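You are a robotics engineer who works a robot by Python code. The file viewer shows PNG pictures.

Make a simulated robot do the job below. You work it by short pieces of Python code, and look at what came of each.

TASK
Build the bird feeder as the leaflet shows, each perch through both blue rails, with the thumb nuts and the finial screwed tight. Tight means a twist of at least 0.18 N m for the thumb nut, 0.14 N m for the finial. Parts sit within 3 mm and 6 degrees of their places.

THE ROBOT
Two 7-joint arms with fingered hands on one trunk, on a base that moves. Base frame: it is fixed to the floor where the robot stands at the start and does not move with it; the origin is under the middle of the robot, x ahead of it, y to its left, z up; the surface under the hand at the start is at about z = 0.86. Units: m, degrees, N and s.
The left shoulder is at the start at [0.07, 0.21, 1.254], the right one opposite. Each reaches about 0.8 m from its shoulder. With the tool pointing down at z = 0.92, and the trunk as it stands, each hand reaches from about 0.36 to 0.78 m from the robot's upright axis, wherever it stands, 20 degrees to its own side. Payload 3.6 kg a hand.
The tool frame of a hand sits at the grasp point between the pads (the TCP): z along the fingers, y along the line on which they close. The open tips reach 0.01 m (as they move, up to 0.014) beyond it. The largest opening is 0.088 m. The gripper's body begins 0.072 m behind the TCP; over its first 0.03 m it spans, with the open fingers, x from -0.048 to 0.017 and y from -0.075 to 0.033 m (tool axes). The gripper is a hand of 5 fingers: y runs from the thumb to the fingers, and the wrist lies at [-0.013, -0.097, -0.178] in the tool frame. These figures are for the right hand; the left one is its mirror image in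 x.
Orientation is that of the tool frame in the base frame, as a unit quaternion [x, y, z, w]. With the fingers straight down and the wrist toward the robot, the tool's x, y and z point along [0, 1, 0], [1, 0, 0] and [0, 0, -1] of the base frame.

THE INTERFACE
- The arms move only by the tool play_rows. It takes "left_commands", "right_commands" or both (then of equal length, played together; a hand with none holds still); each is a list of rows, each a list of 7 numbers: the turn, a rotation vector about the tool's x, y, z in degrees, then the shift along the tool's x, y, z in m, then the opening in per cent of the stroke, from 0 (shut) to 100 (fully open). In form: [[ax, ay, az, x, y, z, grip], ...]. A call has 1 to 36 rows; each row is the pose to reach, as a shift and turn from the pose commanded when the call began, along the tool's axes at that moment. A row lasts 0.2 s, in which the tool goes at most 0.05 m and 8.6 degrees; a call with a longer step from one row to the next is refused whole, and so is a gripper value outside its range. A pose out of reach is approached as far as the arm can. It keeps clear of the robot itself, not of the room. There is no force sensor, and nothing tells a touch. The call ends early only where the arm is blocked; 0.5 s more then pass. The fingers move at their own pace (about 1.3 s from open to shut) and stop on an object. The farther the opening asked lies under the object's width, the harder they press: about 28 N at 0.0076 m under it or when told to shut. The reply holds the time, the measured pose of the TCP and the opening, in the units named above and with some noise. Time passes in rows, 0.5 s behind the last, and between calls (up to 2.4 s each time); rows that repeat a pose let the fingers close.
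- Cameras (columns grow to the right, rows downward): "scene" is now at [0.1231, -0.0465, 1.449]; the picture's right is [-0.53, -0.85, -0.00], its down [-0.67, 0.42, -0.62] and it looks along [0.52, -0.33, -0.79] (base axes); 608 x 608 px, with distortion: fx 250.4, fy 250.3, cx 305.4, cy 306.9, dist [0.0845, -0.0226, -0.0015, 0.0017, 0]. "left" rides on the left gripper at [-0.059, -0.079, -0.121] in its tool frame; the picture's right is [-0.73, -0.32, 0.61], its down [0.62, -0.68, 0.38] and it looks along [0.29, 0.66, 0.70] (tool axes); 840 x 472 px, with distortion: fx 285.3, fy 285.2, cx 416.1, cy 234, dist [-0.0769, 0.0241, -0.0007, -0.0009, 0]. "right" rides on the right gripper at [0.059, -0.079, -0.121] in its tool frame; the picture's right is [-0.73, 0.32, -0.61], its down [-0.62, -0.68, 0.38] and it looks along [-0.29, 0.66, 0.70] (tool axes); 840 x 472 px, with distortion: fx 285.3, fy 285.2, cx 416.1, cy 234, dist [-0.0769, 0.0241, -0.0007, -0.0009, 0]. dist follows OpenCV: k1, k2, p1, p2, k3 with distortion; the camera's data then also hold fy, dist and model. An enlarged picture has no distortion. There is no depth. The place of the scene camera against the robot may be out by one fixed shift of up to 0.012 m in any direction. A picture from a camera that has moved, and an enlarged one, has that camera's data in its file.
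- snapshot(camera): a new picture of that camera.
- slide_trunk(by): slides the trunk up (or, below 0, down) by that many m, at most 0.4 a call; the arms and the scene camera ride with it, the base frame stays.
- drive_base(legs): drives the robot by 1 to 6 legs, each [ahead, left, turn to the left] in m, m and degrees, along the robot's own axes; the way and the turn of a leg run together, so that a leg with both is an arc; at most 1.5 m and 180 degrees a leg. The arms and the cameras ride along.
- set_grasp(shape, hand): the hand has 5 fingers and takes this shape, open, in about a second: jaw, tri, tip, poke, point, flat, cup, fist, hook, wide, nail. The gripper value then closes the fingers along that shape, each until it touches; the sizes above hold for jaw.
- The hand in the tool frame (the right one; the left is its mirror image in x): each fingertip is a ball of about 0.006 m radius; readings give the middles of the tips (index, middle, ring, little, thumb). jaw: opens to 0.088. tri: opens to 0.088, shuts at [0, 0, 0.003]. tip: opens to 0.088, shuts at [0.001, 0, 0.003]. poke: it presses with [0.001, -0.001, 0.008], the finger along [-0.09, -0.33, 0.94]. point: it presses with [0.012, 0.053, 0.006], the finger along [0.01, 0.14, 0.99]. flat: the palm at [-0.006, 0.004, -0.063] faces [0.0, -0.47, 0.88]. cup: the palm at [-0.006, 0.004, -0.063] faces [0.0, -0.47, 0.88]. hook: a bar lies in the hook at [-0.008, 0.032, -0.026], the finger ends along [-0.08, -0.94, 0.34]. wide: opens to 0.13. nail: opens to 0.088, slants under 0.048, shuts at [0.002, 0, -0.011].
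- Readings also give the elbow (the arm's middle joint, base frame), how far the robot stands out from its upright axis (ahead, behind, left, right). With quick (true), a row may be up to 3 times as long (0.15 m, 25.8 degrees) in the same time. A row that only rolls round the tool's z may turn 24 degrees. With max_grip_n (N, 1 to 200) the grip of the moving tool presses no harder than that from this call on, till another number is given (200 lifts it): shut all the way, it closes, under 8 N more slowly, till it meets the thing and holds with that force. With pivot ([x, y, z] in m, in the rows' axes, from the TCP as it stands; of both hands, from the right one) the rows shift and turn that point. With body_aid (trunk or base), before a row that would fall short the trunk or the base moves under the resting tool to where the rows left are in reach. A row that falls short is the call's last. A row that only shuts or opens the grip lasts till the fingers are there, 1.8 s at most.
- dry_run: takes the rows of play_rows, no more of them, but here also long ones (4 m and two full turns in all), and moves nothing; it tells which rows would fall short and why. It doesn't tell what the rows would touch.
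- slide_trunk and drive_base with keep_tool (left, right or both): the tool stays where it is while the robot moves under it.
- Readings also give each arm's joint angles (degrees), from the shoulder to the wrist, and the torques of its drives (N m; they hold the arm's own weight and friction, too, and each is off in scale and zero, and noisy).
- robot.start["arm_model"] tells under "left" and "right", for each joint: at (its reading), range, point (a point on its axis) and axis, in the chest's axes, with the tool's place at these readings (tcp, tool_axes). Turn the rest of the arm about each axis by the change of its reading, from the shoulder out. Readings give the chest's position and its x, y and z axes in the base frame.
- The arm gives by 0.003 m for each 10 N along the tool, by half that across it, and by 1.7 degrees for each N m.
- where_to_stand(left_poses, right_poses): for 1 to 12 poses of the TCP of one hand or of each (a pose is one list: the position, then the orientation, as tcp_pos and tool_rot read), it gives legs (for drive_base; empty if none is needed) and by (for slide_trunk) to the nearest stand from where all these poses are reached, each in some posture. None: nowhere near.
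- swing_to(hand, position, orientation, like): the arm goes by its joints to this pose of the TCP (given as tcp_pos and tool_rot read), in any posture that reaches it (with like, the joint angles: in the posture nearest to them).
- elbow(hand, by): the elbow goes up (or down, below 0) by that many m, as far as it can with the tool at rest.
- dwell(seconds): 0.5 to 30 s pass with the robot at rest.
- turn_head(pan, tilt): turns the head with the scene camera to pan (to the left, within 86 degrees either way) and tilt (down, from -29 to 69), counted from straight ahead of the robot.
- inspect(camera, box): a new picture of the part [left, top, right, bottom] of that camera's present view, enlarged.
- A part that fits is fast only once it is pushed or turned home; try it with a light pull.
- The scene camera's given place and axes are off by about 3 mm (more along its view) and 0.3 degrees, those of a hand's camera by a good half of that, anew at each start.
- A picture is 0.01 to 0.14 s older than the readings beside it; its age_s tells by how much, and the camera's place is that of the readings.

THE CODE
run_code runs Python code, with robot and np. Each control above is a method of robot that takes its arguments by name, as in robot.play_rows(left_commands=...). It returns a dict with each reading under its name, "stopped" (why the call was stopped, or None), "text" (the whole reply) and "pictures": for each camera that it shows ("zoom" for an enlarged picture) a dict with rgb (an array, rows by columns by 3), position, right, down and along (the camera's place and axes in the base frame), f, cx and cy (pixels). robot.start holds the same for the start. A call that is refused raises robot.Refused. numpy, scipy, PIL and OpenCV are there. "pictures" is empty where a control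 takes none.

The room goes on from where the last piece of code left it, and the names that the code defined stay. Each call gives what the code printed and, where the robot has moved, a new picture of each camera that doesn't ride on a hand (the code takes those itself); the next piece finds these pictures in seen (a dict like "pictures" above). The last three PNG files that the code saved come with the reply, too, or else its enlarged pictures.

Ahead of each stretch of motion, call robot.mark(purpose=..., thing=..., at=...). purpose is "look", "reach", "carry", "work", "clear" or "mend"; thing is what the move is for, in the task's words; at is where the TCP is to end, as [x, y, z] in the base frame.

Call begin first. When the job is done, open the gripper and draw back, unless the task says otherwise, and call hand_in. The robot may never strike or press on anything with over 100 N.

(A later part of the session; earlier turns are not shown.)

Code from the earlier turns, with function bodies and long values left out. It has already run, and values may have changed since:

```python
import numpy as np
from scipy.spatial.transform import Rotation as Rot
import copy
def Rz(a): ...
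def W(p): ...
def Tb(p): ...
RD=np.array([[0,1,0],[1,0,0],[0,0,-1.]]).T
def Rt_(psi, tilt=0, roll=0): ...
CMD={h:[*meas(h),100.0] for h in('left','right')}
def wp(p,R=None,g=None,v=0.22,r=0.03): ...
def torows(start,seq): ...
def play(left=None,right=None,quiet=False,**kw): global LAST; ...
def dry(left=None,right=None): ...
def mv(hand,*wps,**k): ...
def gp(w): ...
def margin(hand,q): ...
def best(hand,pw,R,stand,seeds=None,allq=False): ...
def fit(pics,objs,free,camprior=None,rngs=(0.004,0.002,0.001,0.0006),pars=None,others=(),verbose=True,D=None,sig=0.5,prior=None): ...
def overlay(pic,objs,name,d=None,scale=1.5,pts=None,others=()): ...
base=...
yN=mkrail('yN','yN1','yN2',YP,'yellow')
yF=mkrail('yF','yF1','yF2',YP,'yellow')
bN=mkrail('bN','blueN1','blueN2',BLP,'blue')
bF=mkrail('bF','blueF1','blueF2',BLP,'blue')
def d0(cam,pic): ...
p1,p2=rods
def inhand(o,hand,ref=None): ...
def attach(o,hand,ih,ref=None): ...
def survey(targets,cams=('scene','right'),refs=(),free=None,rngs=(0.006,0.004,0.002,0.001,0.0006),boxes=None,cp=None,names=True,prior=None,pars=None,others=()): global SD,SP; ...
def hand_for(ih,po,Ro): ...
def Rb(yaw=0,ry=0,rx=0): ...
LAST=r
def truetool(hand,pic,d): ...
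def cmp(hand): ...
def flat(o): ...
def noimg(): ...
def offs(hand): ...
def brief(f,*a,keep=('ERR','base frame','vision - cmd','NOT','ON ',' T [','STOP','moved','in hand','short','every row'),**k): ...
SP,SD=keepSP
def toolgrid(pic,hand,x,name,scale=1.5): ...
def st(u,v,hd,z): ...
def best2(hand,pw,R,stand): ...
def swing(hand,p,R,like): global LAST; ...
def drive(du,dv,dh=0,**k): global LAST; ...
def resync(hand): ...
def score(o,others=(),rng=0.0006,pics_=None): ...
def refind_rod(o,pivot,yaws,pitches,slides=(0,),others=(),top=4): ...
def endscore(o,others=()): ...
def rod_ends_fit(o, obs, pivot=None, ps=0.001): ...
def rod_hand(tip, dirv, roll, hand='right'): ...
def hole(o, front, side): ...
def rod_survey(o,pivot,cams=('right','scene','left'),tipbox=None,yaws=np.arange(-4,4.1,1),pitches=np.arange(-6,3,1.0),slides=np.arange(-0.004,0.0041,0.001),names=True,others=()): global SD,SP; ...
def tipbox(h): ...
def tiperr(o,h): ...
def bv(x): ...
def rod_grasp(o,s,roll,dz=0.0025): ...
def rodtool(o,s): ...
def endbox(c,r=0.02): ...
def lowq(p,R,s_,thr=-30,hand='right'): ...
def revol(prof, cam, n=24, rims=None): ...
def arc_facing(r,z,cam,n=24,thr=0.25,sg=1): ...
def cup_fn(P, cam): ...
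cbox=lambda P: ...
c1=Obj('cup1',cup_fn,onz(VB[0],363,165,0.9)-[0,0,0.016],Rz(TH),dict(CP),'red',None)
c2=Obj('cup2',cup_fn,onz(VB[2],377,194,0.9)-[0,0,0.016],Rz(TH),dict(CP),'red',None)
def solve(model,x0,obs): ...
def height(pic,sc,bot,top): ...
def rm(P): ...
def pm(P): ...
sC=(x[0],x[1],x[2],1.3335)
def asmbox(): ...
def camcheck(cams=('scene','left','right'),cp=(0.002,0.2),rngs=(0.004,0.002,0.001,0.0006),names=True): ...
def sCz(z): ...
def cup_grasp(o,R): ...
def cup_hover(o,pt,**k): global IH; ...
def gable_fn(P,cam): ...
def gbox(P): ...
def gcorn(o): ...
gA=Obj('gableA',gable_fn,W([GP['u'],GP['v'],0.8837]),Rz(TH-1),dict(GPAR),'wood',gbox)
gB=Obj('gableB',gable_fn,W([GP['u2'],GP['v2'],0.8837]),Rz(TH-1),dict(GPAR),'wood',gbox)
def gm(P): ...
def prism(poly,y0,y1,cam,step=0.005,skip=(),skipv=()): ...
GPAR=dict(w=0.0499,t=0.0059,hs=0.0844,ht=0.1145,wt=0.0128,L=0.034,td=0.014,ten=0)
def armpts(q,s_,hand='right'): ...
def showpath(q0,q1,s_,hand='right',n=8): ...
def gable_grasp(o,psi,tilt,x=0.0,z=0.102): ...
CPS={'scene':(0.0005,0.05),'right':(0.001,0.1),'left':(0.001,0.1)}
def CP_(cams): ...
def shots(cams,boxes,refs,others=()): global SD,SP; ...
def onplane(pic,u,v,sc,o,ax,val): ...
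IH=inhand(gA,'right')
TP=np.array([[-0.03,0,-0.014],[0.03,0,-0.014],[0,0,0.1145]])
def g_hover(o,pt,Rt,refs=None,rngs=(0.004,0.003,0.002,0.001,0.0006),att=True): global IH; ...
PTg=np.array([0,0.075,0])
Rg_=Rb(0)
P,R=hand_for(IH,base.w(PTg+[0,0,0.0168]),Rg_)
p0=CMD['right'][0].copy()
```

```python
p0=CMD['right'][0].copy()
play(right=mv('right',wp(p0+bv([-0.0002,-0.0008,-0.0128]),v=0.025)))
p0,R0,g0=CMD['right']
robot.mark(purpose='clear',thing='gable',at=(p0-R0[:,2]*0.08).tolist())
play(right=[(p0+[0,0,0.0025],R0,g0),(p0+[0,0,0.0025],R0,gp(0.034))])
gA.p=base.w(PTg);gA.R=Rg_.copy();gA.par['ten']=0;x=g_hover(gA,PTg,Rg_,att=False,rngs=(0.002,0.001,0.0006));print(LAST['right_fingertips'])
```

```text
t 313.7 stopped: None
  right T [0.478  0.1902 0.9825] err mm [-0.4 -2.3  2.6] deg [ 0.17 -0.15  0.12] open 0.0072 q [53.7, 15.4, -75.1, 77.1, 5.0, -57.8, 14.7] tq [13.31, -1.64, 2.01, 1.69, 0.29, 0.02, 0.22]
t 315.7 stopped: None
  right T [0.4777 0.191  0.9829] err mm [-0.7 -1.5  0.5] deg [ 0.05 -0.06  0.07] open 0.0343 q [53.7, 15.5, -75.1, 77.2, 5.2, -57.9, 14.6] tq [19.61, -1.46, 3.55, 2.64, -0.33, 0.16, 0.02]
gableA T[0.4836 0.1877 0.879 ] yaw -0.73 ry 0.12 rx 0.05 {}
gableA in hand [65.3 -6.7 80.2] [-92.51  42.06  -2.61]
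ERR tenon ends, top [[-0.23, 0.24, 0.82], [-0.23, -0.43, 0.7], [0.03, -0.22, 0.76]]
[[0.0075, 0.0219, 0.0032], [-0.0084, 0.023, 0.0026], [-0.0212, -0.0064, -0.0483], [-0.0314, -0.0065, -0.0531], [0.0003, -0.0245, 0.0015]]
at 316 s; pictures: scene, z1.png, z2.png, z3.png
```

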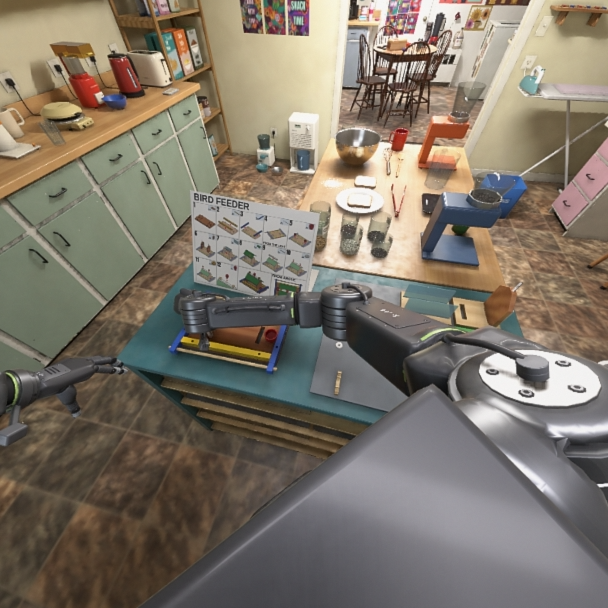

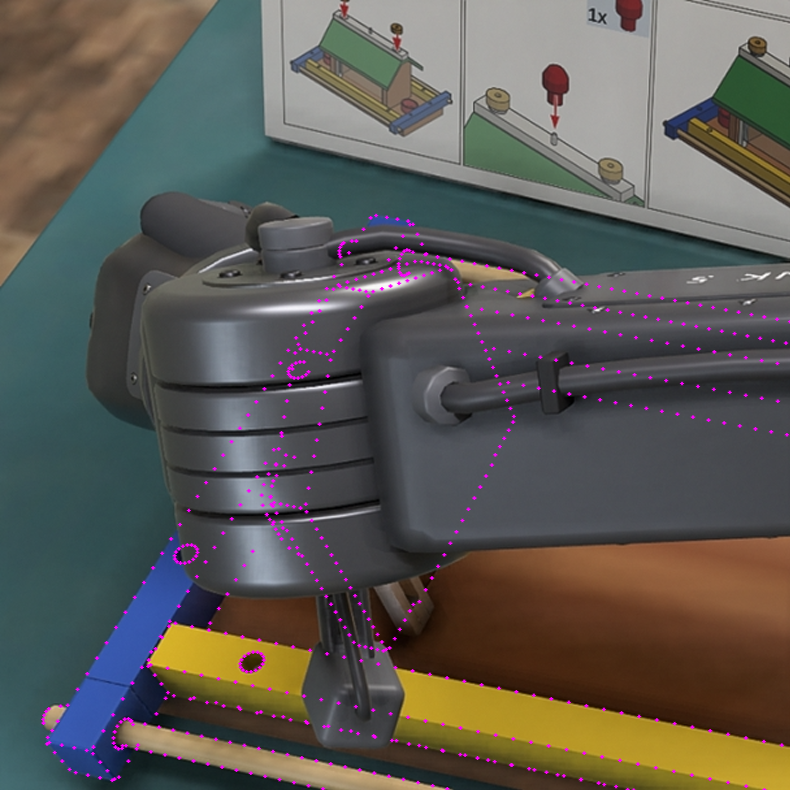

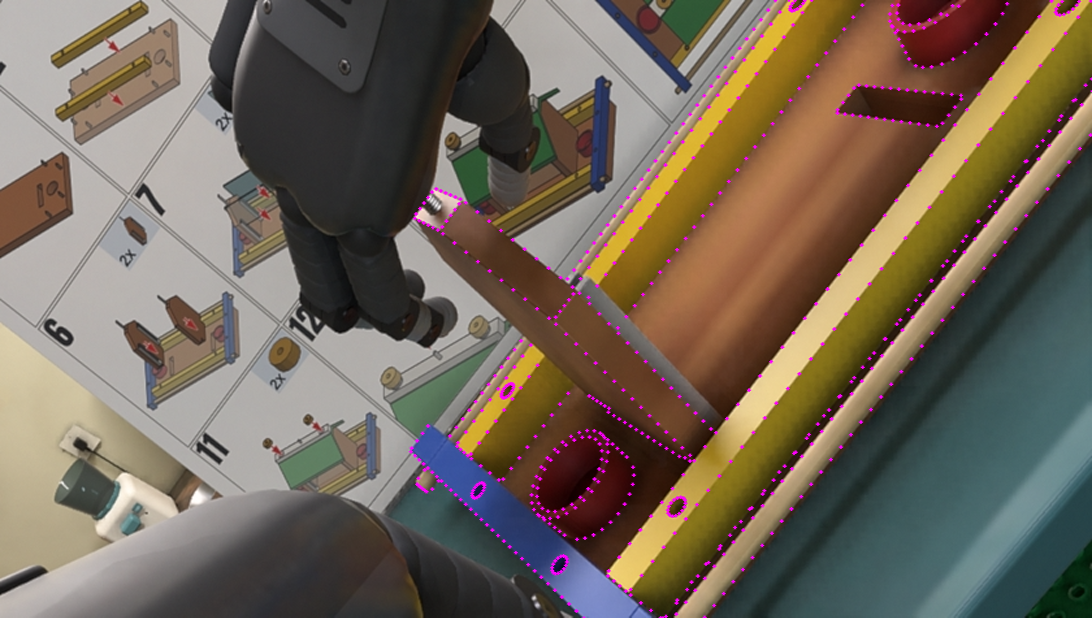

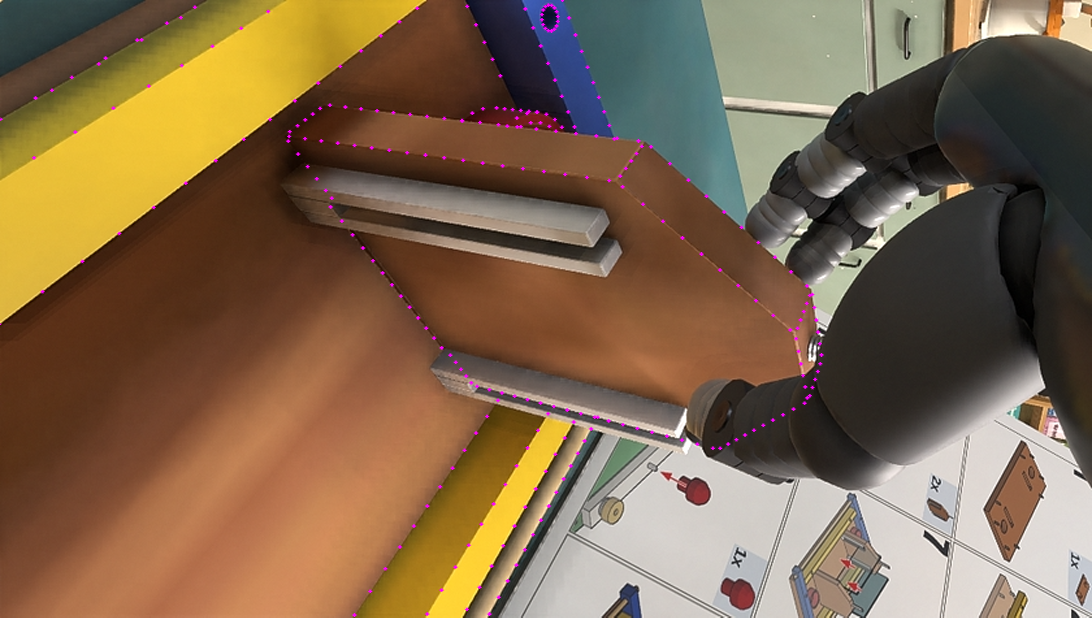

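```python
GPAR.update(hs=0.085,ht=0.115);gA.par=dict(GPAR);gB.par=dict(GPAR);gA.p[2]=base.p[2];gA.R=flat(gA);gB.p[2]-=0.0004
asm=[base,yN,yF,bN,bF,p1,p2,c1,c2,gA]
p0,R0,g0=CMD['right']
G,RG=gable_grasp(gB,-90,15,0.0,0.1015)
seq=mv('right',wp(p0-R0[:,2]*0.09,v=0.12,r=0.02),wp(W([0.46,0.0,1.08]),Rt_(55,-15,-10),r=0.08),wp(W([0.58,-0.33,1.09]),Rt_(-20,5,-15),r=0.1),wp(G-RG[:,2]*0.09,RG,r=0.02),wp(G-RG[:,2]*0.03,v=0.1),wmax=42)
print(len(seq));r=dry(right=seq[-34:]+[(G,RG,0),(G+[0,0,0.1],RG,0)])
```

```text
30
right hand would fall short: row 13, 14, 15, 16, 17, 18, 19, 20, 21, 22, 23, 24, 27 (row 13: joint 3, 6 at its end (1 is at the shoulder); short by 0.009 m and 3.0 degrees; another posture of the arm reaches the last pose; with body_aid the robot looks for a place from which the rows are in reach)
right fingertips at the last pose, as now bent (base frame): [[0.46, -0.856, 1.089], [0.446, -0.851, 1.085], [0.432, -0.815, 1.131], [0.422, -0.81, 1.134], [0.469, -0.81, 1.088]]
at 316 s; pictures: scene
```

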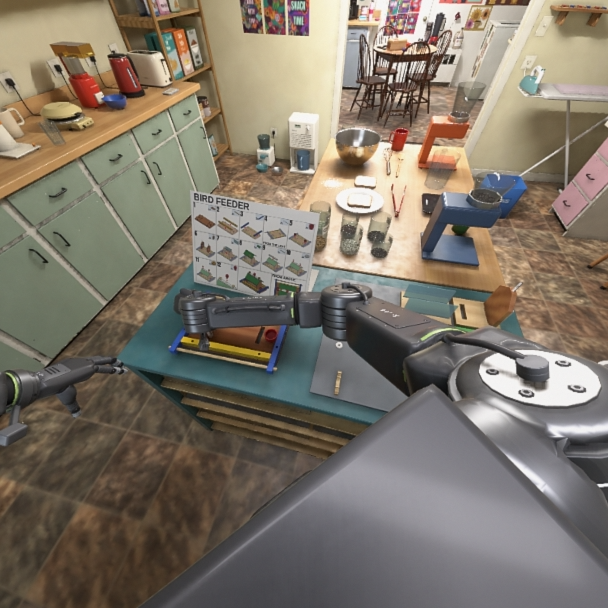

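```python
sh=Tb(np.r_[sC[0],sC[1],0]+Rz(sC[2])@[0.0676,-0.208,0]);print(sh)
def rngq(p,R,s_,hand='right'):
    Q=best(hand,p,R,s_,allq=True,seeds=[[10,20,0,90,10,-60,10],[70,20,-110,80,40,-50,80],[-30,40,40,90,60,-50,-30]])
    if not isinstance(Q,list): return '      none      '
    Q=np.array(Q);m=np.array([margin(hand,q).min() for q in Q]);g=Q[m>5]
    return '%2.0f[%4.0f..%4.0f]  '%(m.max(),g[:,2].min(),g[:,2].max()) if len(g) else '%2.0f              '%m.max()
for zc in(1.333,1.40):
  for th,ps in((-30,-90),(-15,-50),(0,-10),(15,25),(35,60),(50,90)):
    print(zc,th,ps,[rngq(W([sh[0]+r*np.cos(np.radians(th)),sh[1]+r*np.sin(np.radians(th)),1.075]),Rt_(ps,15),sCz(zc)) for r in(0.45,0.52,0.59)])
```

```text
[ 0.1932 -0.3358  0.    ]
1.333 -30 -90 ['28[  85.. 122]  ', '42[  83.. 120]  ', '43[  76.. 121]  ']
1.333 -15 -50 ['24[  86.. 132]  ', ' 6[  52..  55]  ', '15[  33..  48]  ']
1.333 0 -10 ['16[  39..  50]  ', '25[  28..  48]  ', '36[ -30..  26]  ']
1.333 15 25 ['32[  18..  45]  ', '45[-141..  13]  ', '46[-141..  11]  ']
1.333 35 60 ['38[-139..  -9]  ', '44[-142.. -15]  ', '42[-141.. -15]  ']
1.333 50 90 ['42[-141.. -33]  ', '39[-137.. -37]  ', '29[-126.. -37]  ']
1.4 -30 -90 ['33[  84.. 132]  ', '39[  80.. 129]  ', '40[  72.. 130]  ']
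1.4 -15 -50 ['28[  78.. 141]  ', '33[  71.. 142]  ', '39[  16.. 142]  ']
1.4 0 -10 ['24[  30..  36]  ', '34[  15..  37]  ', '50[-142.. 141]  ']
1.4 15 25 ['37[ -11..  25]  ', '54[-142..  23]  ', '51[-142.. 141]  ']
1.4 35 60 ['44[-142..  -2]  ', '50[-142..  -4]  ', '40[-132..   7]  ']
1.4 50 90 ['46[-142.. -25]  ', '42[-133.. -28]  ', '23[-121.. -15]  ']
at 316 s; pictures: none, as the robot has not moved
```

```python
def pol(th,r,z): return W([sh[0]+r*np.cos(np.radians(th)),sh[1]+r*np.sin(np.radians(th)),z])
for mids in([(35,0.47,1.06,60,-10,0),(10,0.55,1.05,15,10,0),(-12,0.57,1.06,-40,15,-10)],[(35,0.47,1.06,60,-15,-10),(10,0.56,1.06,0,10,-30),(-12,0.58,1.07,-50,20,-30)],[(35,0.47,1.06,70,-25,0),(10,0.52,1.02,30,-15,-20),(-12,0.55,1.05,-40,0,-35)]):
    seq=mv('right',wp(p0-R0[:,2]*0.09,v=0.12,r=0.02),*[wp(pol(a,b_,c),Rt_(d,e_,f_),r=0.08) for a,b_,c,d,e_,f_ in mids],wp(G-RG[:,2]*0.08,RG,r=0.02),wp(G-RG[:,2]*0.03,v=0.1),wmax=42)
    print(len(seq));r=dry(right=seq[-34:]+[(G,RG,0),(G+[0,0,0.08],RG,0)])
noimg()
```

```text
33
right hand would fall short: row 30 (row 30: joint 6 at its end (1 is at the shoulder); short by 0.011 m and 149.0 degrees; another posture of the arm reaches the last pose; with body_aid the robot looks for a place from which the rows are in reach)
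right fingertips at the last pose, as now bent (base frame): [[0.46, -0.856, 1.069], [0.446, -0.851, 1.065], [0.432, -0.815, 1.111], [0.421, -0.81, 1.114], [0.469, -0.81, 1.068]]
33
right hand would fall short: row 30, 31, 32, 33, 34, 35 (row 30: joint 1, 6 at its end (1 is at the shoulder); short by 0.012 m and 155.0 degrees; another posture of the arm reaches the last pose; with body_aid the robot looks for a place from which the rows are in reach)
right fingertips at the last pose, as now bent (base frame): [[0.46, -0.856, 1.069], [0.446, -0.851, 1.065], [0.432, -0.815, 1.111], [0.421, -0.81, 1.114], [0.469, -0.81, 1.068]]
35
right hand would fall short: row 31, 32, 33, 34, 35, 36 (row 31: joint 1, 6 at its end (1 is at the shoulder); short by 0.008 m and 151.0 degrees; another posture of the arm reaches the last pose; with body_aid the robot looks for a place from which the rows are in reach)
right fingertips at the last pose, as now bent (base frame): [[0.46, -0.856, 1.069], [0.446, -0.851, 1.065], [0.432, -0.815, 1.111], [0.421, -0.81, 1.114], [0.469, -0.81, 1.068]]
at 316 s; pictures: scene, z1.png
```

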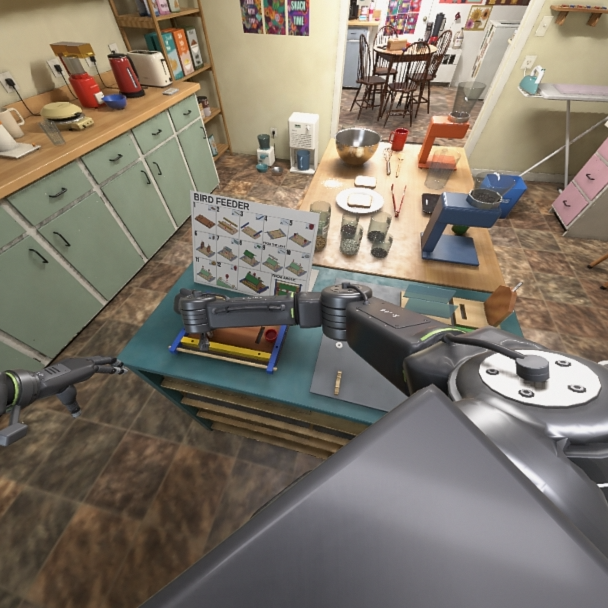

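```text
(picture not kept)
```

```python
_torows0=torows
def torows(start,seq):
    rows=[list(r) for r in _torows0(start,seq)];prev=np.zeros(3)
    for r in rows:
        v=np.array(r[:3]);n=np.linalg.norm(v)
        if n>90:
            w=v-360*v/n
            if np.linalg.norm(w-prev)<np.linalg.norm(v-prev): v=w
        r[:3]=[float(a) for a in v];prev=v
    return rows
mids=[(35,0.47,1.06,60,-10,0),(10,0.55,1.05,15,10,0),(-12,0.57,1.06,-40,15,-10)]
seq=mv('right',wp(p0-R0[:,2]*0.09,v=0.12,r=0.02),*[wp(pol(a,b_,c),Rt_(d,e_,f_),r=0.08) for a,b_,c,d,e_,f_ in mids],wp(G-RG[:,2]*0.08,RG,r=0.02),wp(G-RG[:,2]*0.03,v=0.1),wmax=42)
print(len(seq));r=dry(right=seq[-34:]+[(G,RG,0),(G+[0,0,0.08],RG,0)]);noimg()
```

```text
33
every row is in reach
right fingertips at the last pose, as now bent (base frame): [[0.46, -0.856, 1.069], [0.446, -0.851, 1.065], [0.432, -0.815, 1.111], [0.421, -0.81, 1.114], [0.469, -0.81, 1.068]]
at 316 s; pictures: scene, z1.png
```

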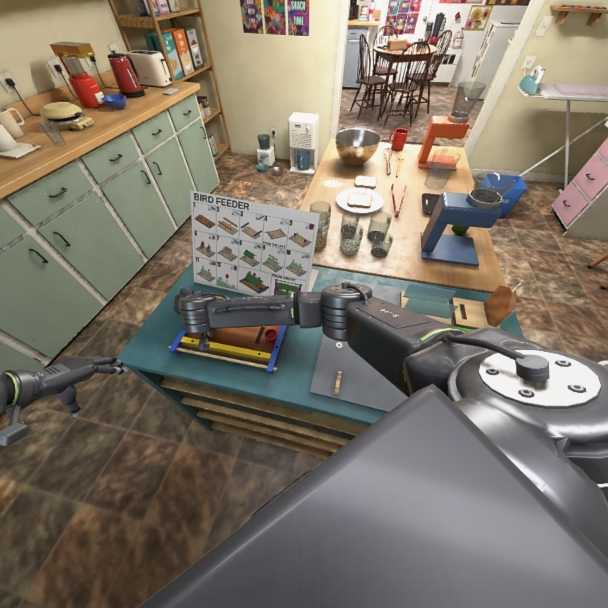

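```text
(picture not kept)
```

```python
robot.mark(purpose='reach',thing='gable',at=G.tolist());play(right=seq)
brief(survey,[gB,gA],cams=('right','scene','left'),refs=asm[:-1],free={gA:'xyzabc'},boxes={'scene':[gcorn(gB),np.vstack([asmbox(),gcorn(gA)])],'right':[gcorn(gB)],'left':[np.vstack([asmbox(),gcorn(gA)])]},rngs=(0.002,0.001,0.0006),cp=CPS,keep=('gableB T','gableA T'));print(base.loc(gA.p)*1000);cmp('right')
```

```text
t 323.5 stopped: None
  right T [ 0.6987 -0.6385  1.0187] err mm [ 1.1 -1.  -0.3] deg [-0.08  0.17  0.19] open 0.0343 q [17.5, 101.5, -66.5, 74.8, 69.5, -54.5, 138.3] tq [2.99, 21.24, 2.48, -2.17, -0.3, -0.21, 0.05]
gableB T[ 0.7062 -0.6367  0.8856] yaw -1.14 ry 0.00 rx 0.00 {}
gableA T[0.4836 0.1879 0.8785] yaw -0.60 ry -0.00 rx 0.19 {}
[-0.1899 75.0816  0.2917]
right vision - cmd [ 0.01 -1.92 -0.59] [-0.02  0.23  0.07]
right vision - read [-1.06 -0.94 -0.34] [ 0.06  0.06 -0.12]
at 323 s; pictures: scene, z1.png, z2.png, z3.png
```

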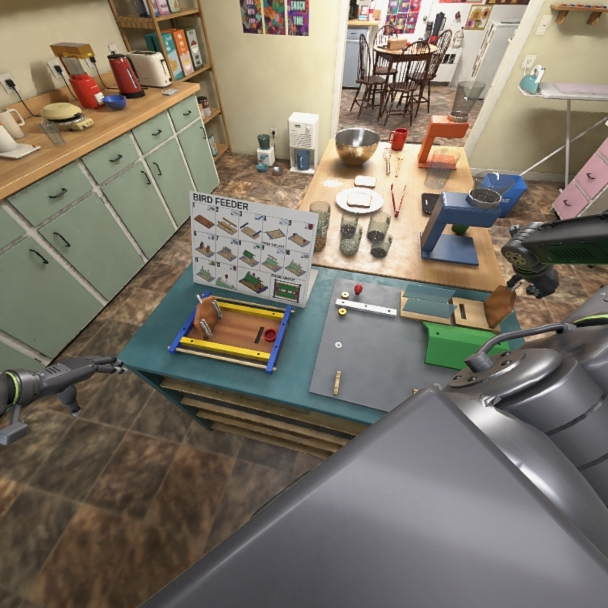

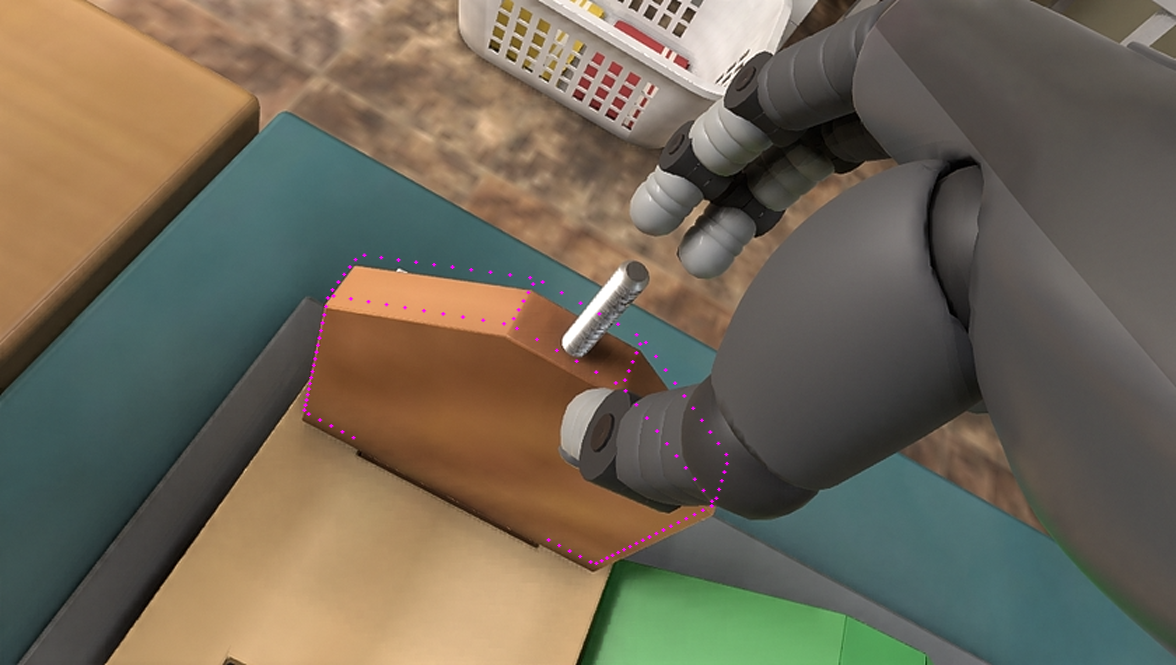

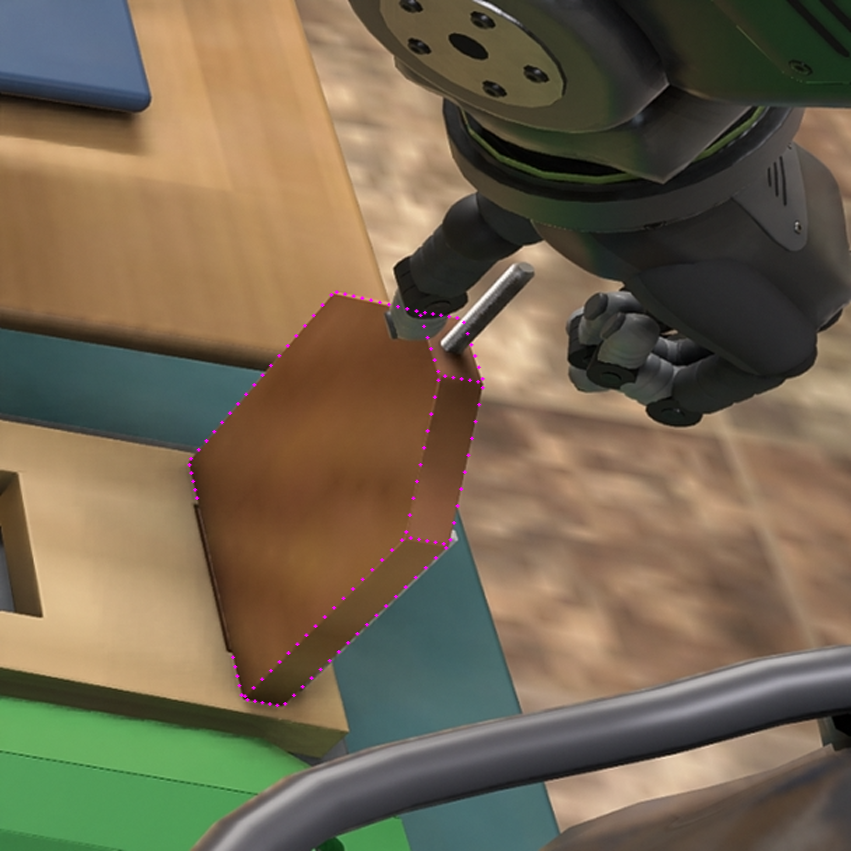

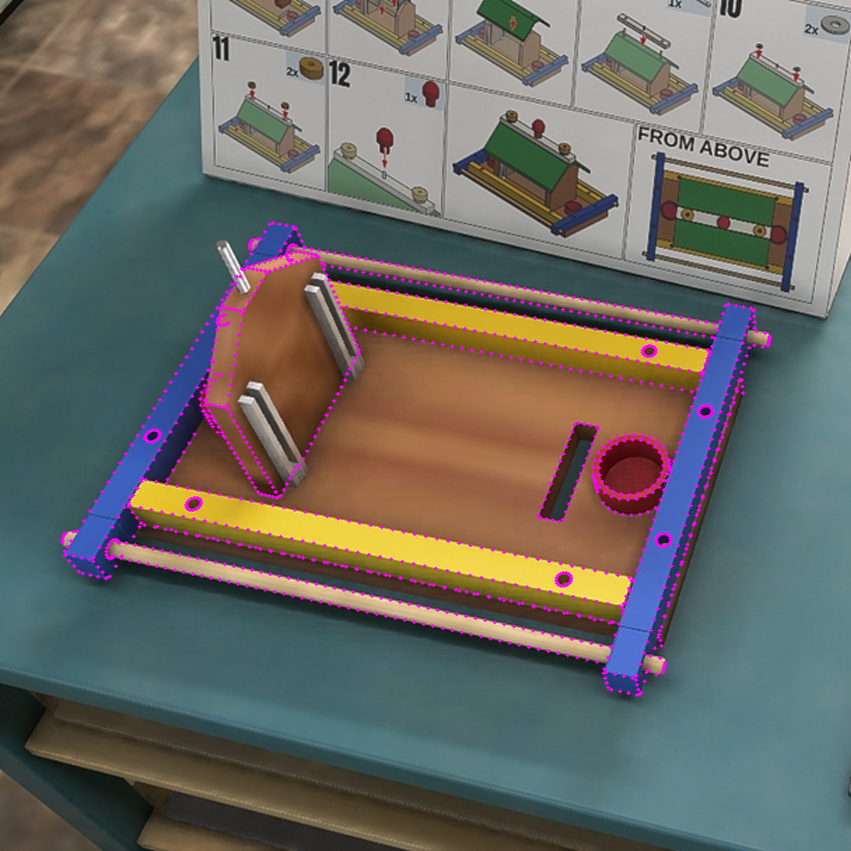

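```python
D2=fit([SP[0]],[gB],{},{'right':(0.003,0.15)},D={'right':d0('right',SP[0][0])+np.r_[W([0,-0.002,0]),0,0,0]},rngs=(0.004,0.003,0.002,0.001,0.0006));SD['right']=D2['right'];cmp('right');overlay(SP[0][0],[gB],'z1.png',SD['right'],scale=1.3);
```

```text
right gableB 95 / 118 med px 0.19;
gableB T[ 0.7062 -0.6367  0.8856] yaw -1.14 ry 0.00 rx 0.00 {}
  cam right [ 0.5  -0.27  2.61] [-0.136 -0.21  -0.028]
  sd [0.13 0.14 0.11 0.56 0.62 0.61]
right vision - cmd [ 0.42 -4.15  0.58] [0.03 0.12 0.06]
right vision - read [-0.65 -3.17  0.83] [ 0.11 -0.06 -0.13]
at 323 s; pictures: z1.png
```

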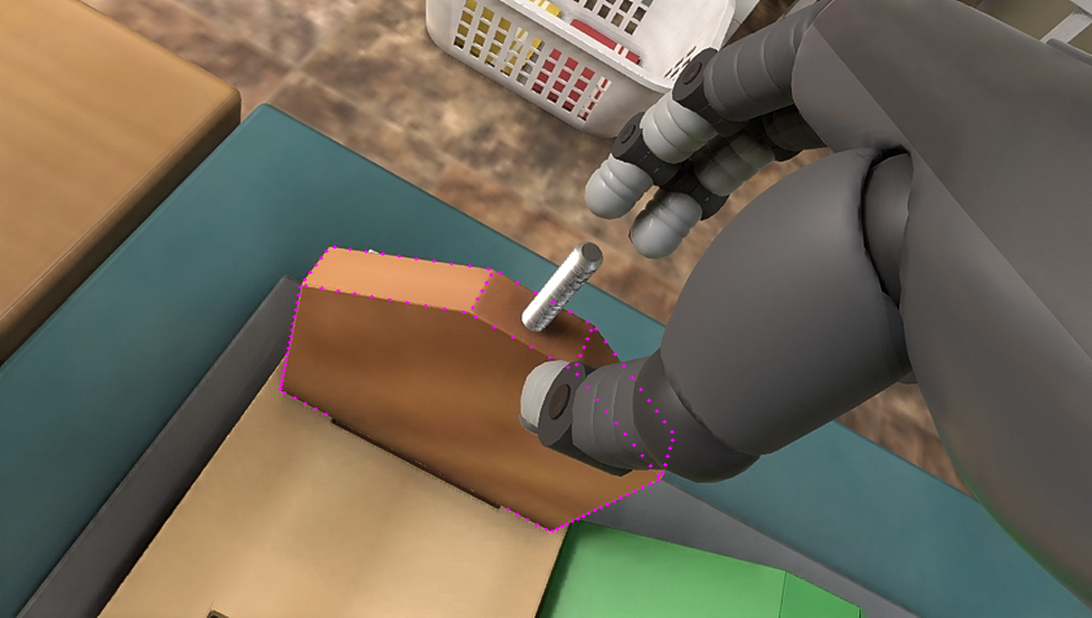

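```python
of=offs('right');G,RG=gable_grasp(gB,-90,15,0.0,0.1015);G=G-of*0.9+RG[:,1]*0.0007
play(right=mv('right',wp(G,RG,gp(0.03),v=0.07))+[(G,RG,gp(0.03)),(G,RG,0)],max_grip_n=14);print(LAST['right_fingertips'])
IH=inhand(gB,'right',ref=(G+of*0.9,RG))
robot.mark(purpose='carry',thing='gable',at=base.w([0,-0.075,0.104]).tolist())
play(right=mv('right',wp(G+[0,0,0.018],v=0.04,r=0),wp(G+[0,0,0.05],v=0.1)))
gB.par['ten']=1;attach(gB,'right',IH,ref=(CMD['right'][0]+of,RG))
brief(survey,[gB],cams=('right','scene'),refs=asm,boxes={'scene':[gcorn(gB),asmbox()],'right':[gcorn(gB)]},rngs=(0.004,0.003,0.002,0.001,0.0006),cp={'right':(0.003,0.1),'scene':(0.0005,0.05)},keep=('gableB T',));IH=inhand(gB,'right',ref=cmp('right'))
PTg=np.array([0,-0.075,0]);Rg_=Rb(180)
P,R=hand_for(IH,base.w(PTg+[0,0.0,0.028]),Rg_);p0=CMD['right'][0]
seq=mv('right',wp(p0+W([0.005,0.01,0.035]),v=0.12,r=0.02),wp(pol(-12,0.57,1.075),Rt_(-40,15),r=0.08),wp(pol(10,0.53,1.06),Rt_(15,15),r=0.08),wp(pol(35,0.45,1.055),Rt_(65,15),r=0.06),wp(P+[0,0,0.035],R,r=0.02),wp(P,v=0.06),acc=0.4,wmax=38)
print(len(seq));r=dry(right=seq[-35:]+[(P-[0,0,0.03],R,0)])
```

```text
t 326.2 stopped: None
  right T [ 0.7051 -0.6337  0.9903] err mm [0.1 1.  0.8] deg [-0.07  0.18  0.08] open 0.0062 q [17.1, 96.0, -65.8, 69.8, 67.3, -54.2, 138.4] tq [4.02, 19.89, 2.54, -2.38, -0.28, -0.17, 0.02]
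[[0.0068, 0.0065, 0.0045], [-0.0083, 0.0057, 0.0026], [-0.0215, -0.0057, -0.0482], [-0.0298, -0.007, -0.0544], [-0.0001, -0.0138, 0.0017]]
gableB in hand [-26.3  -1.7 101. ] [90. 15.  0.]
t 327.8 stopped: None
  right T [ 0.7055 -0.6346  1.0377] err mm [ 0.5  0.  -1.8] deg [-0.08  0.17  0.19] open 0.0036 q [18.4, 102.8, -64.5, 75.2, 70.4, -56.9, 136.1] tq [4.4, 21.71, 2.57, -2.55, -0.3, -0.22, 0.07]
gableB T[ 0.6945 -0.6312  0.9401] yaw 1.72 ry 1.65 rx -1.56 {}
right vision - cmd [ -9.95   1.83 -12.37] [0.   0.2  0.18]
right vision - read [-10.45   1.79 -10.62] [ 0.08  0.03 -0.01]
gableB in hand [-22.7  -1.7  83.9] [92.79 16.43 -0.84]
30
every row is in reach
right fingertips at the last pose, as now bent (base frame): [[0.467, -0.11, 0.961], [0.481, -0.114, 0.958], [0.505, -0.134, 1.01], [0.515, -0.139, 1.011], [0.468, -0.13, 0.96]]
at 328 s; pictures: scene, z1.png, z2.png, z3.png
```

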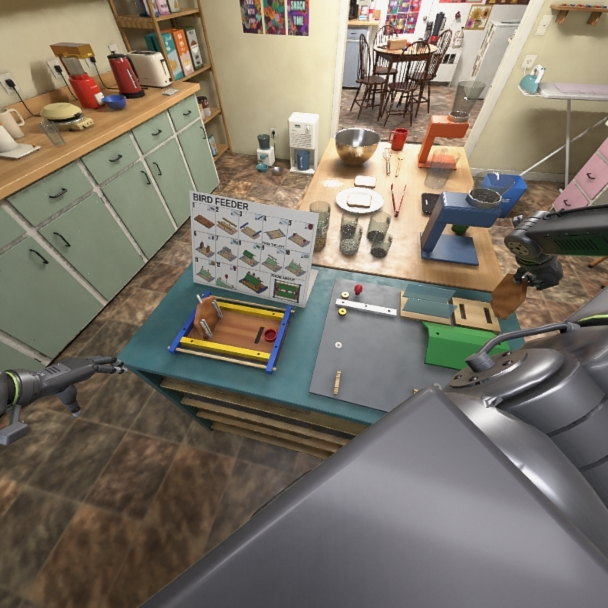

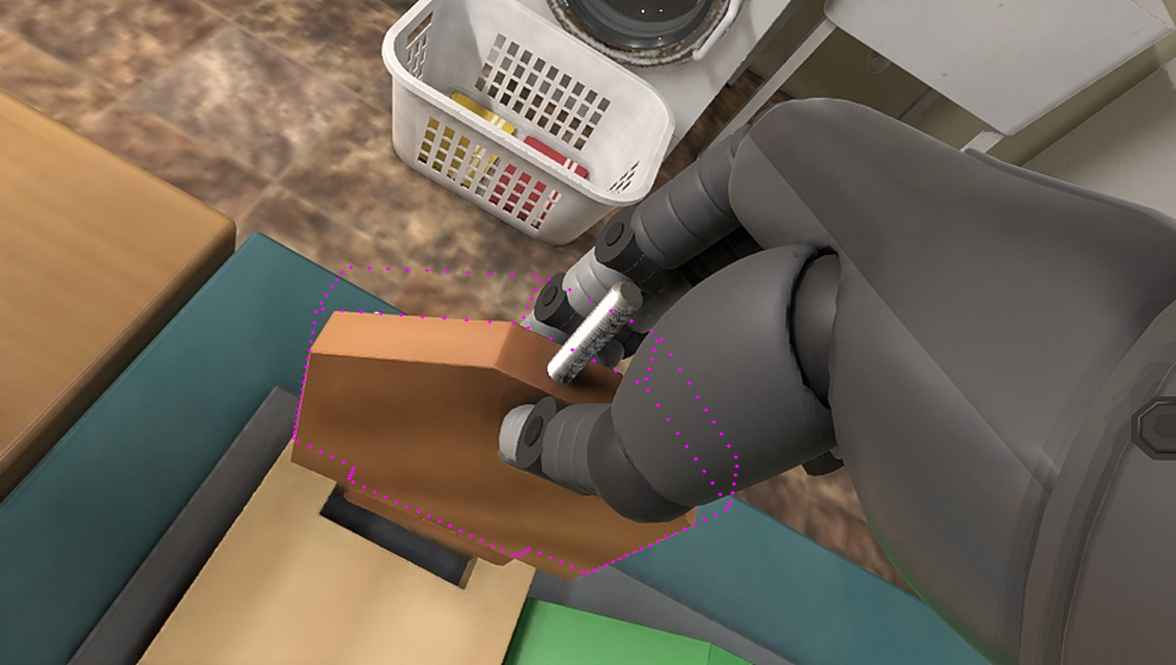

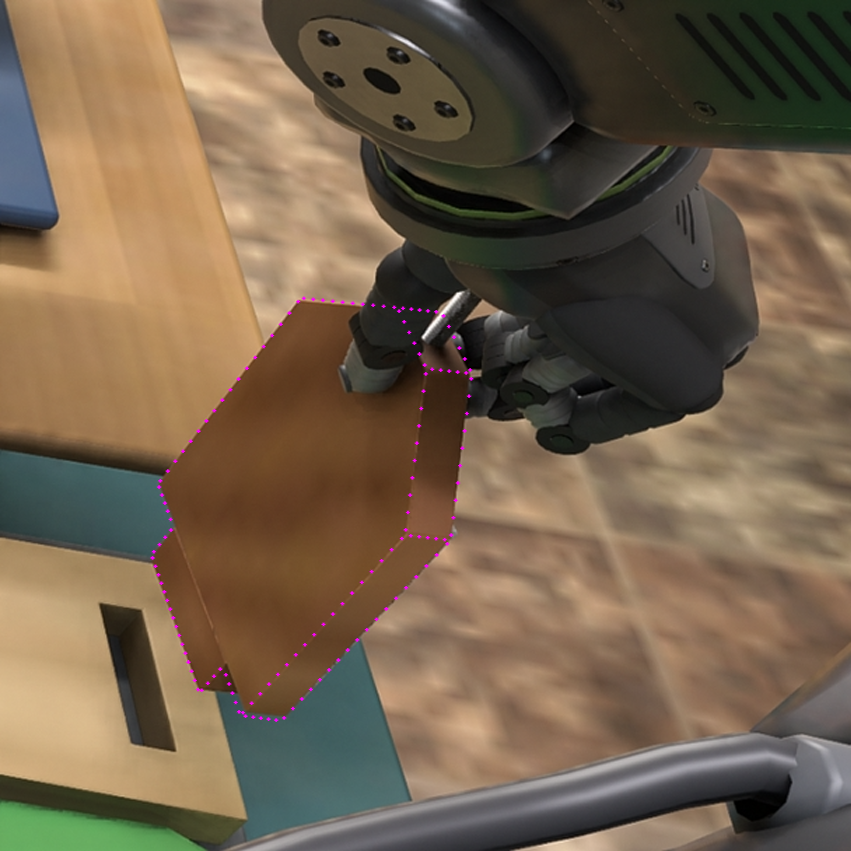

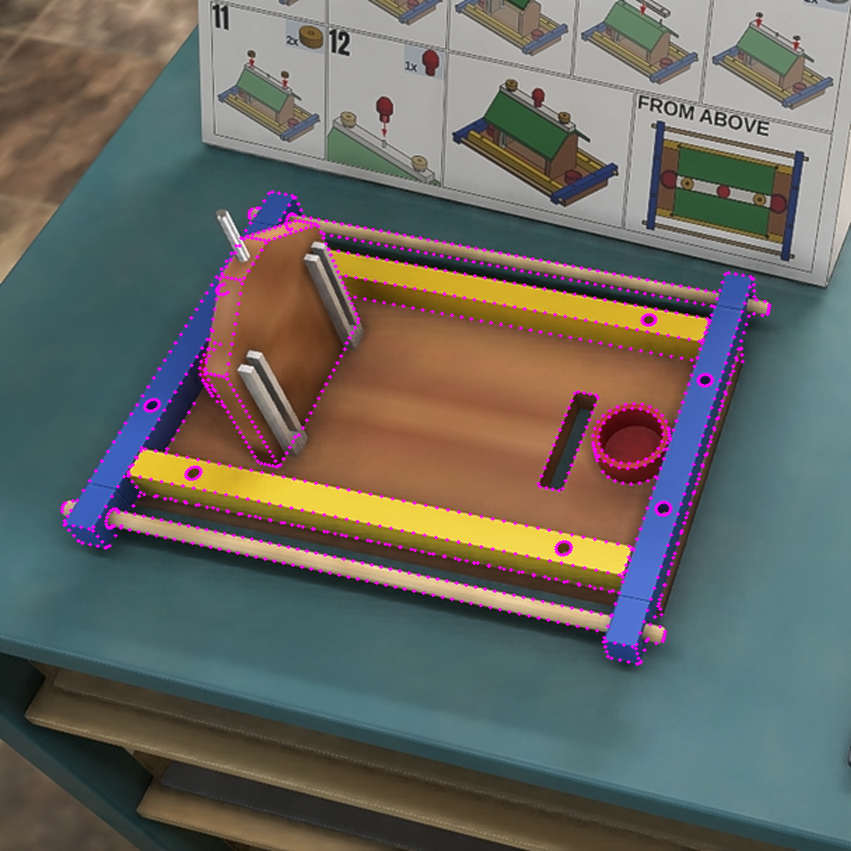

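```python
def multifit(o,pics_,D,shifts,rots=((0,0,0),),pivot=None,free='xyzabc',others=(),top=5,rngs=(0.002,0.001,0.0006),prior=None):
    global SD
    SD0=SD;SD=D;c=[];pv=o.p if pivot is None else pivot
    for s in shifts:
        for r_ in rots:
            q=copy.copy(o);M=Rot.from_rotvec(W(np.radians(r_))).as_matrix();q.R=M@o.R;q.p=pv+M@(o.p-pv)+W(s);c.append((score(q,others,0.0012,pics_),q))
    c.sort(key=lambda t:-t[0]);out=[]
    for s_,q in c[:top]:
        try: fit(pics_,[q],{q:free},D=D,rngs=rngs,verbose=False,others=others,prior={q:prior} if prior else None)
        except Exception as ex_: continue
        out.append((score(q,others,0.0005,pics_),q))
    s_,q=max(out,key=lambda t:t[0]);o.p,o.R=q.p,q.R;print(o,'scores',[round(t[0]) for t in out]);return s_
import itertools
def grid(*a): return list(itertools.product(*a))
zr=SP[0][0];Dr={'right':d0('right',zr),'scene':SD['scene']};tt=truetool('right',zr,Dr['right'])
IH=(np.array([-0.0263,-0.004,0.101]),Rot.from_euler('ZYX',[90,15,0],degrees=True).as_matrix());IH=(IH[0],RD.T@IH[1]);attach(gB,'right',IH,ref=tt)
multifit(gB,[SP[0]],Dr,grid([0],[-.002,0,.002],[0]),grid([-2,0,2],[-2,0,2],[-3,0,3]),pivot=tt[0]);IH=inhand(gB,'right',ref=tt);overlay(zr,[gB],'z1.png',Dr['right'],scale=1.3);
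```

```text
gableB T[ 0.7021 -0.6325  0.9323] yaw 2.76 ry 1.72 rx -1.64 scores [99, 57, 99, 46, 98]
gableB in hand [-28.3  -1.6 101.1] [93.88 16.52 -0.65]
at 328 s; pictures: z1.png
```

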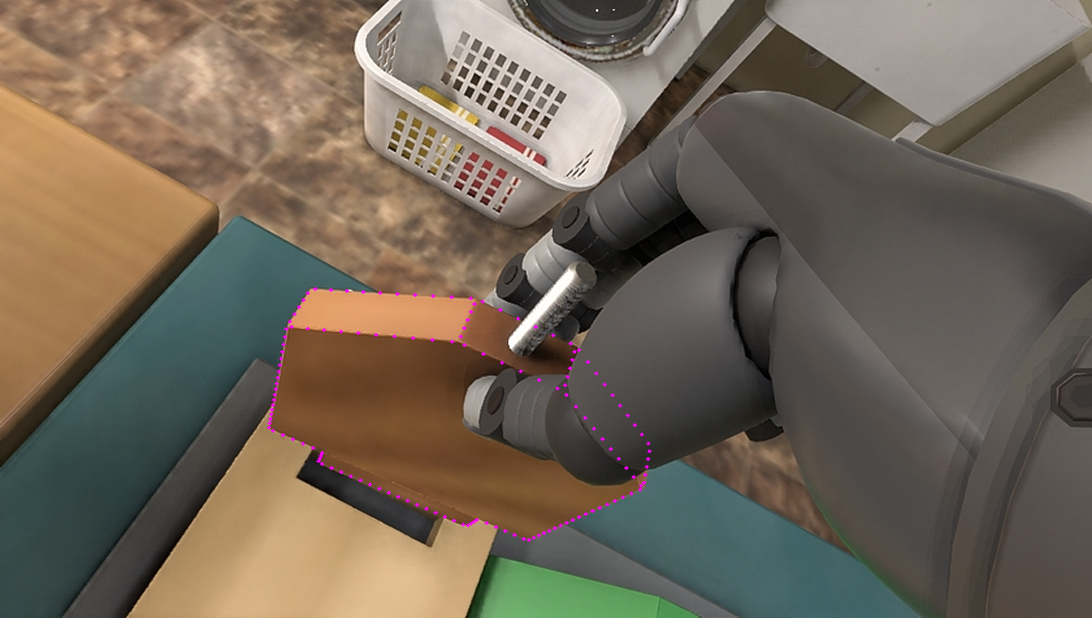

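```python
def g_hover(o,pt,Rt,refs=None,rngs=(0.002,0.001,0.0006),search_=True,cams=('scene','left','right')):
    global IH,SD,IHt
    refs=refs or asm
    attach(o,'right',IH)
    b=np.vstack([gcorn(o),endbox(base.w(pt),0.04)])
    shots(cams,{'scene':[b,asmbox()],'left':[b],'right':[b]},refs,others=[o])
    zr=[p for p,c in SP if c=='right'][0];tt=truetool('right',zr,SD['right']);attach(o,'right',IHt,ref=tt)
    use=[(p,c) for i,(p,c) in enumerate(SP) if not(c=='scene' and i==1)]
    if search_: brief(multifit,o,use,SD,grid([0],[-.0015,0,.0015],[0]),grid([-1.5,0,1.5],[-1.5,0,1.5],[-2,0,2]),pivot=tt[0],others=refs,keep=('scores',))
    SD=fit(SP,[o]+refs,{o:'xyzabc'},CP_(cams),D=SD,rngs=rngs[1:] if search_ else rngs,verbose=False)
    for j,(p,c) in enumerate(use): overlay(p,[o]+refs,f'z{j+1}.png',SD[c],scale=1.2)
    IH=inhand(o,'right');IHt=brief(inhand,o,'right',ref=truetool('right',zr,SD['right']),keep=())
    x=(base.loc(o.w(TP))-base.loc(base.w(pt)+TP@Rt.T))*1000;print(o);print('ERR',x.round(2).tolist());return x
IHt=IH
P,R=hand_for(IH,base.w(PTg+[0,0.0,0.028]),Rg_);p0=CMD['right'][0]
seq=mv('right',wp(p0+W([0.005,0.01,0.04]),v=0.12,r=0.02),wp(pol(-12,0.57,1.08),Rt_(-40,15),r=0.08),wp(pol(10,0.52,1.06),Rt_(15,15),r=0.08),wp(pol(35,0.44,1.055),Rt_(65,15),r=0.06),wp(P+[0,0,0.035],R,r=0.02),wp(P,v=0.06),acc=0.4,wmax=36)
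print(len(seq),Tb(P));r=dry(right=seq[-35:]+[(P-[0,0,0.03],R,0)])
if 'every row' in r['text']: play(right=seq);x=g_hover(gB,PTg,Rg_)
```

```text
31 [0.4854 0.0425 1.0111]
every row is in reach
right fingertips at the last pose, as now bent (base frame): [[0.467, -0.11, 0.979], [0.481, -0.113, 0.976], [0.505, -0.133, 1.028], [0.514, -0.139, 1.029], [0.468, -0.129, 0.978]]
t 335.3 stopped: None
  right T [0.4861 0.0424 1.0115] err mm [ 0.7 -0.   0.4] deg [-0.15  0.08  0.16] open 0.0031 q [45.4, 41.2, -50.2, 88.3, 77.6, -61.7, -5.9] tq [17.43, 5.38, 4.12, 2.78, 0.24, 0.33, -0.03]
gableB T[0.4813 0.0335 0.9072] yaw 178.84 ry -0.64 rx 2.68 scores [246, 250, 253, 243, 135]
gableB in hand [-26.1  -6.  100.9] [92.79 15.77  1.7 ]
gableB T[0.4812 0.0335 0.9071] yaw 178.85 ry -0.73 rx 2.66
ERR [[-2.53, -5.46, 28.52], [-2.51, -4.35, 29.28], [-0.77, 1.04, 28.75]]
at 335 s; pictures: scene, z1.png, z2.png, z3.png
```

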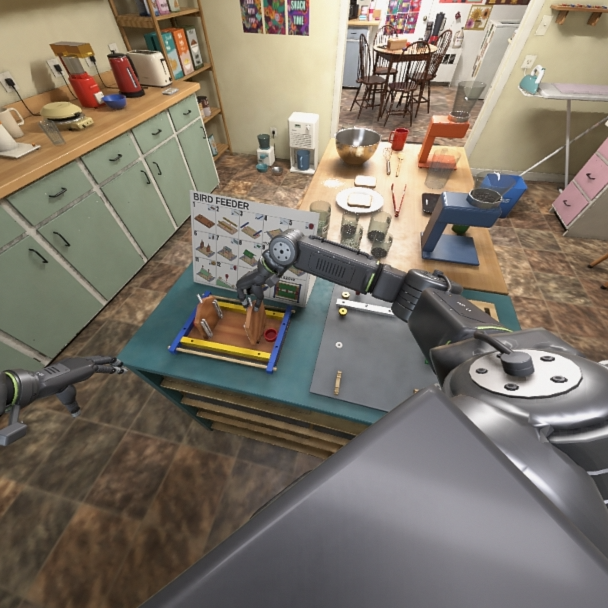

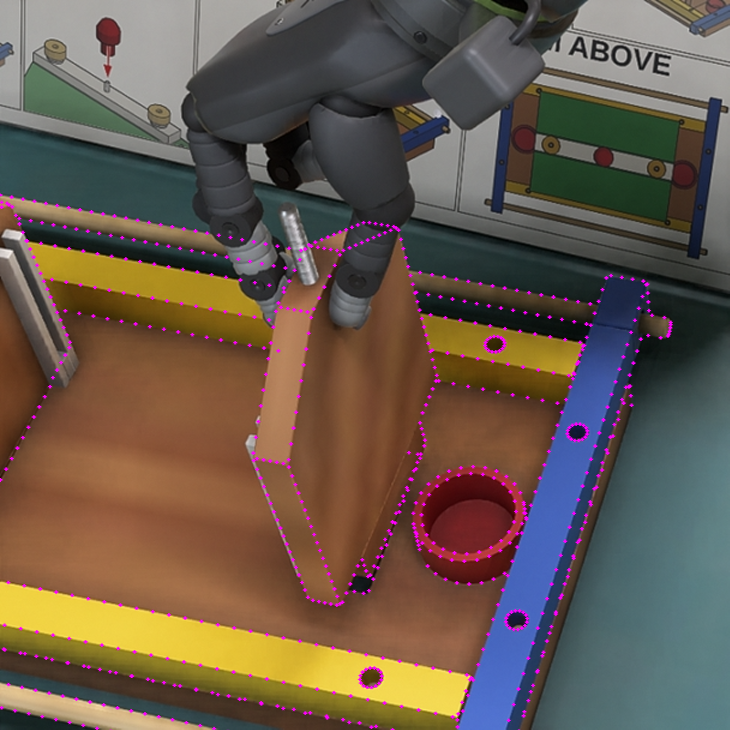

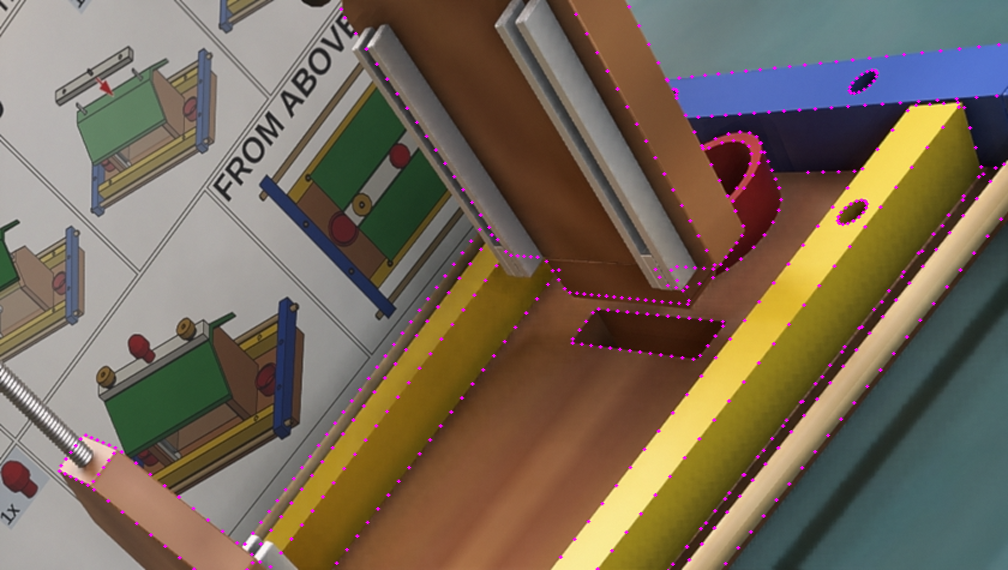

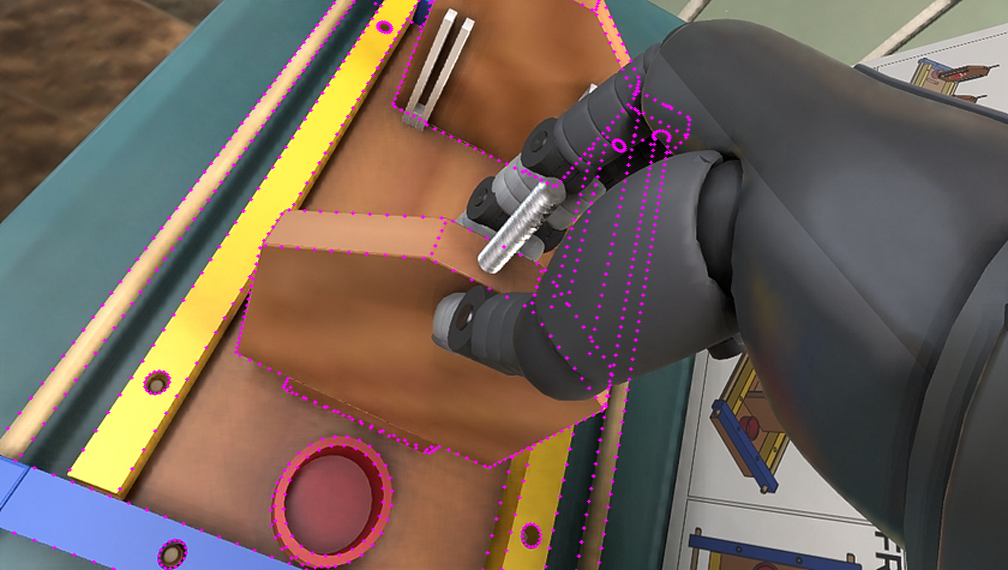

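```python
P,R=hand_for(IH,base.w(PTg+[0,0,0.0168]),Rg_)
play(right=mv('right',wp(P+[0,0,0.004],R,v=0.025,r=0.002),wp(P,v=0.02),wmax=8));x=g_hover(gB,PTg,Rg_);noimg()
```

```text
t 336.9 stopped: None
  right T [0.4871 0.0423 0.9989] err mm [ 0.9  0.4 -0.5] deg [-0.27  0.11 -0.15] open 0.0031 q [43.0, 41.6, -49.5, 88.3, 78.0, -58.3, -9.4] tq [17.04, 4.44, 4.08, 2.63, 0.18, 0.39, 0.01]
gableB T[0.483  0.0364 0.8951] yaw 179.68 ry 0.11 rx 0.41 scores [239, 239, 233, 238, 189]
gableB in hand [-25.6  -7.3 101.1] [92.59 15.84  2.02]
gableB T[0.483  0.0365 0.895 ] yaw 179.71 ry 0.06 rx 0.37
ERR [[-0.55, -1.5, 16.76], [-0.55, -1.3, 16.69], [-0.69, -0.57, 16.73]]
at 337 s; pictures: scene, z2.png, z3.png, z1.png
```

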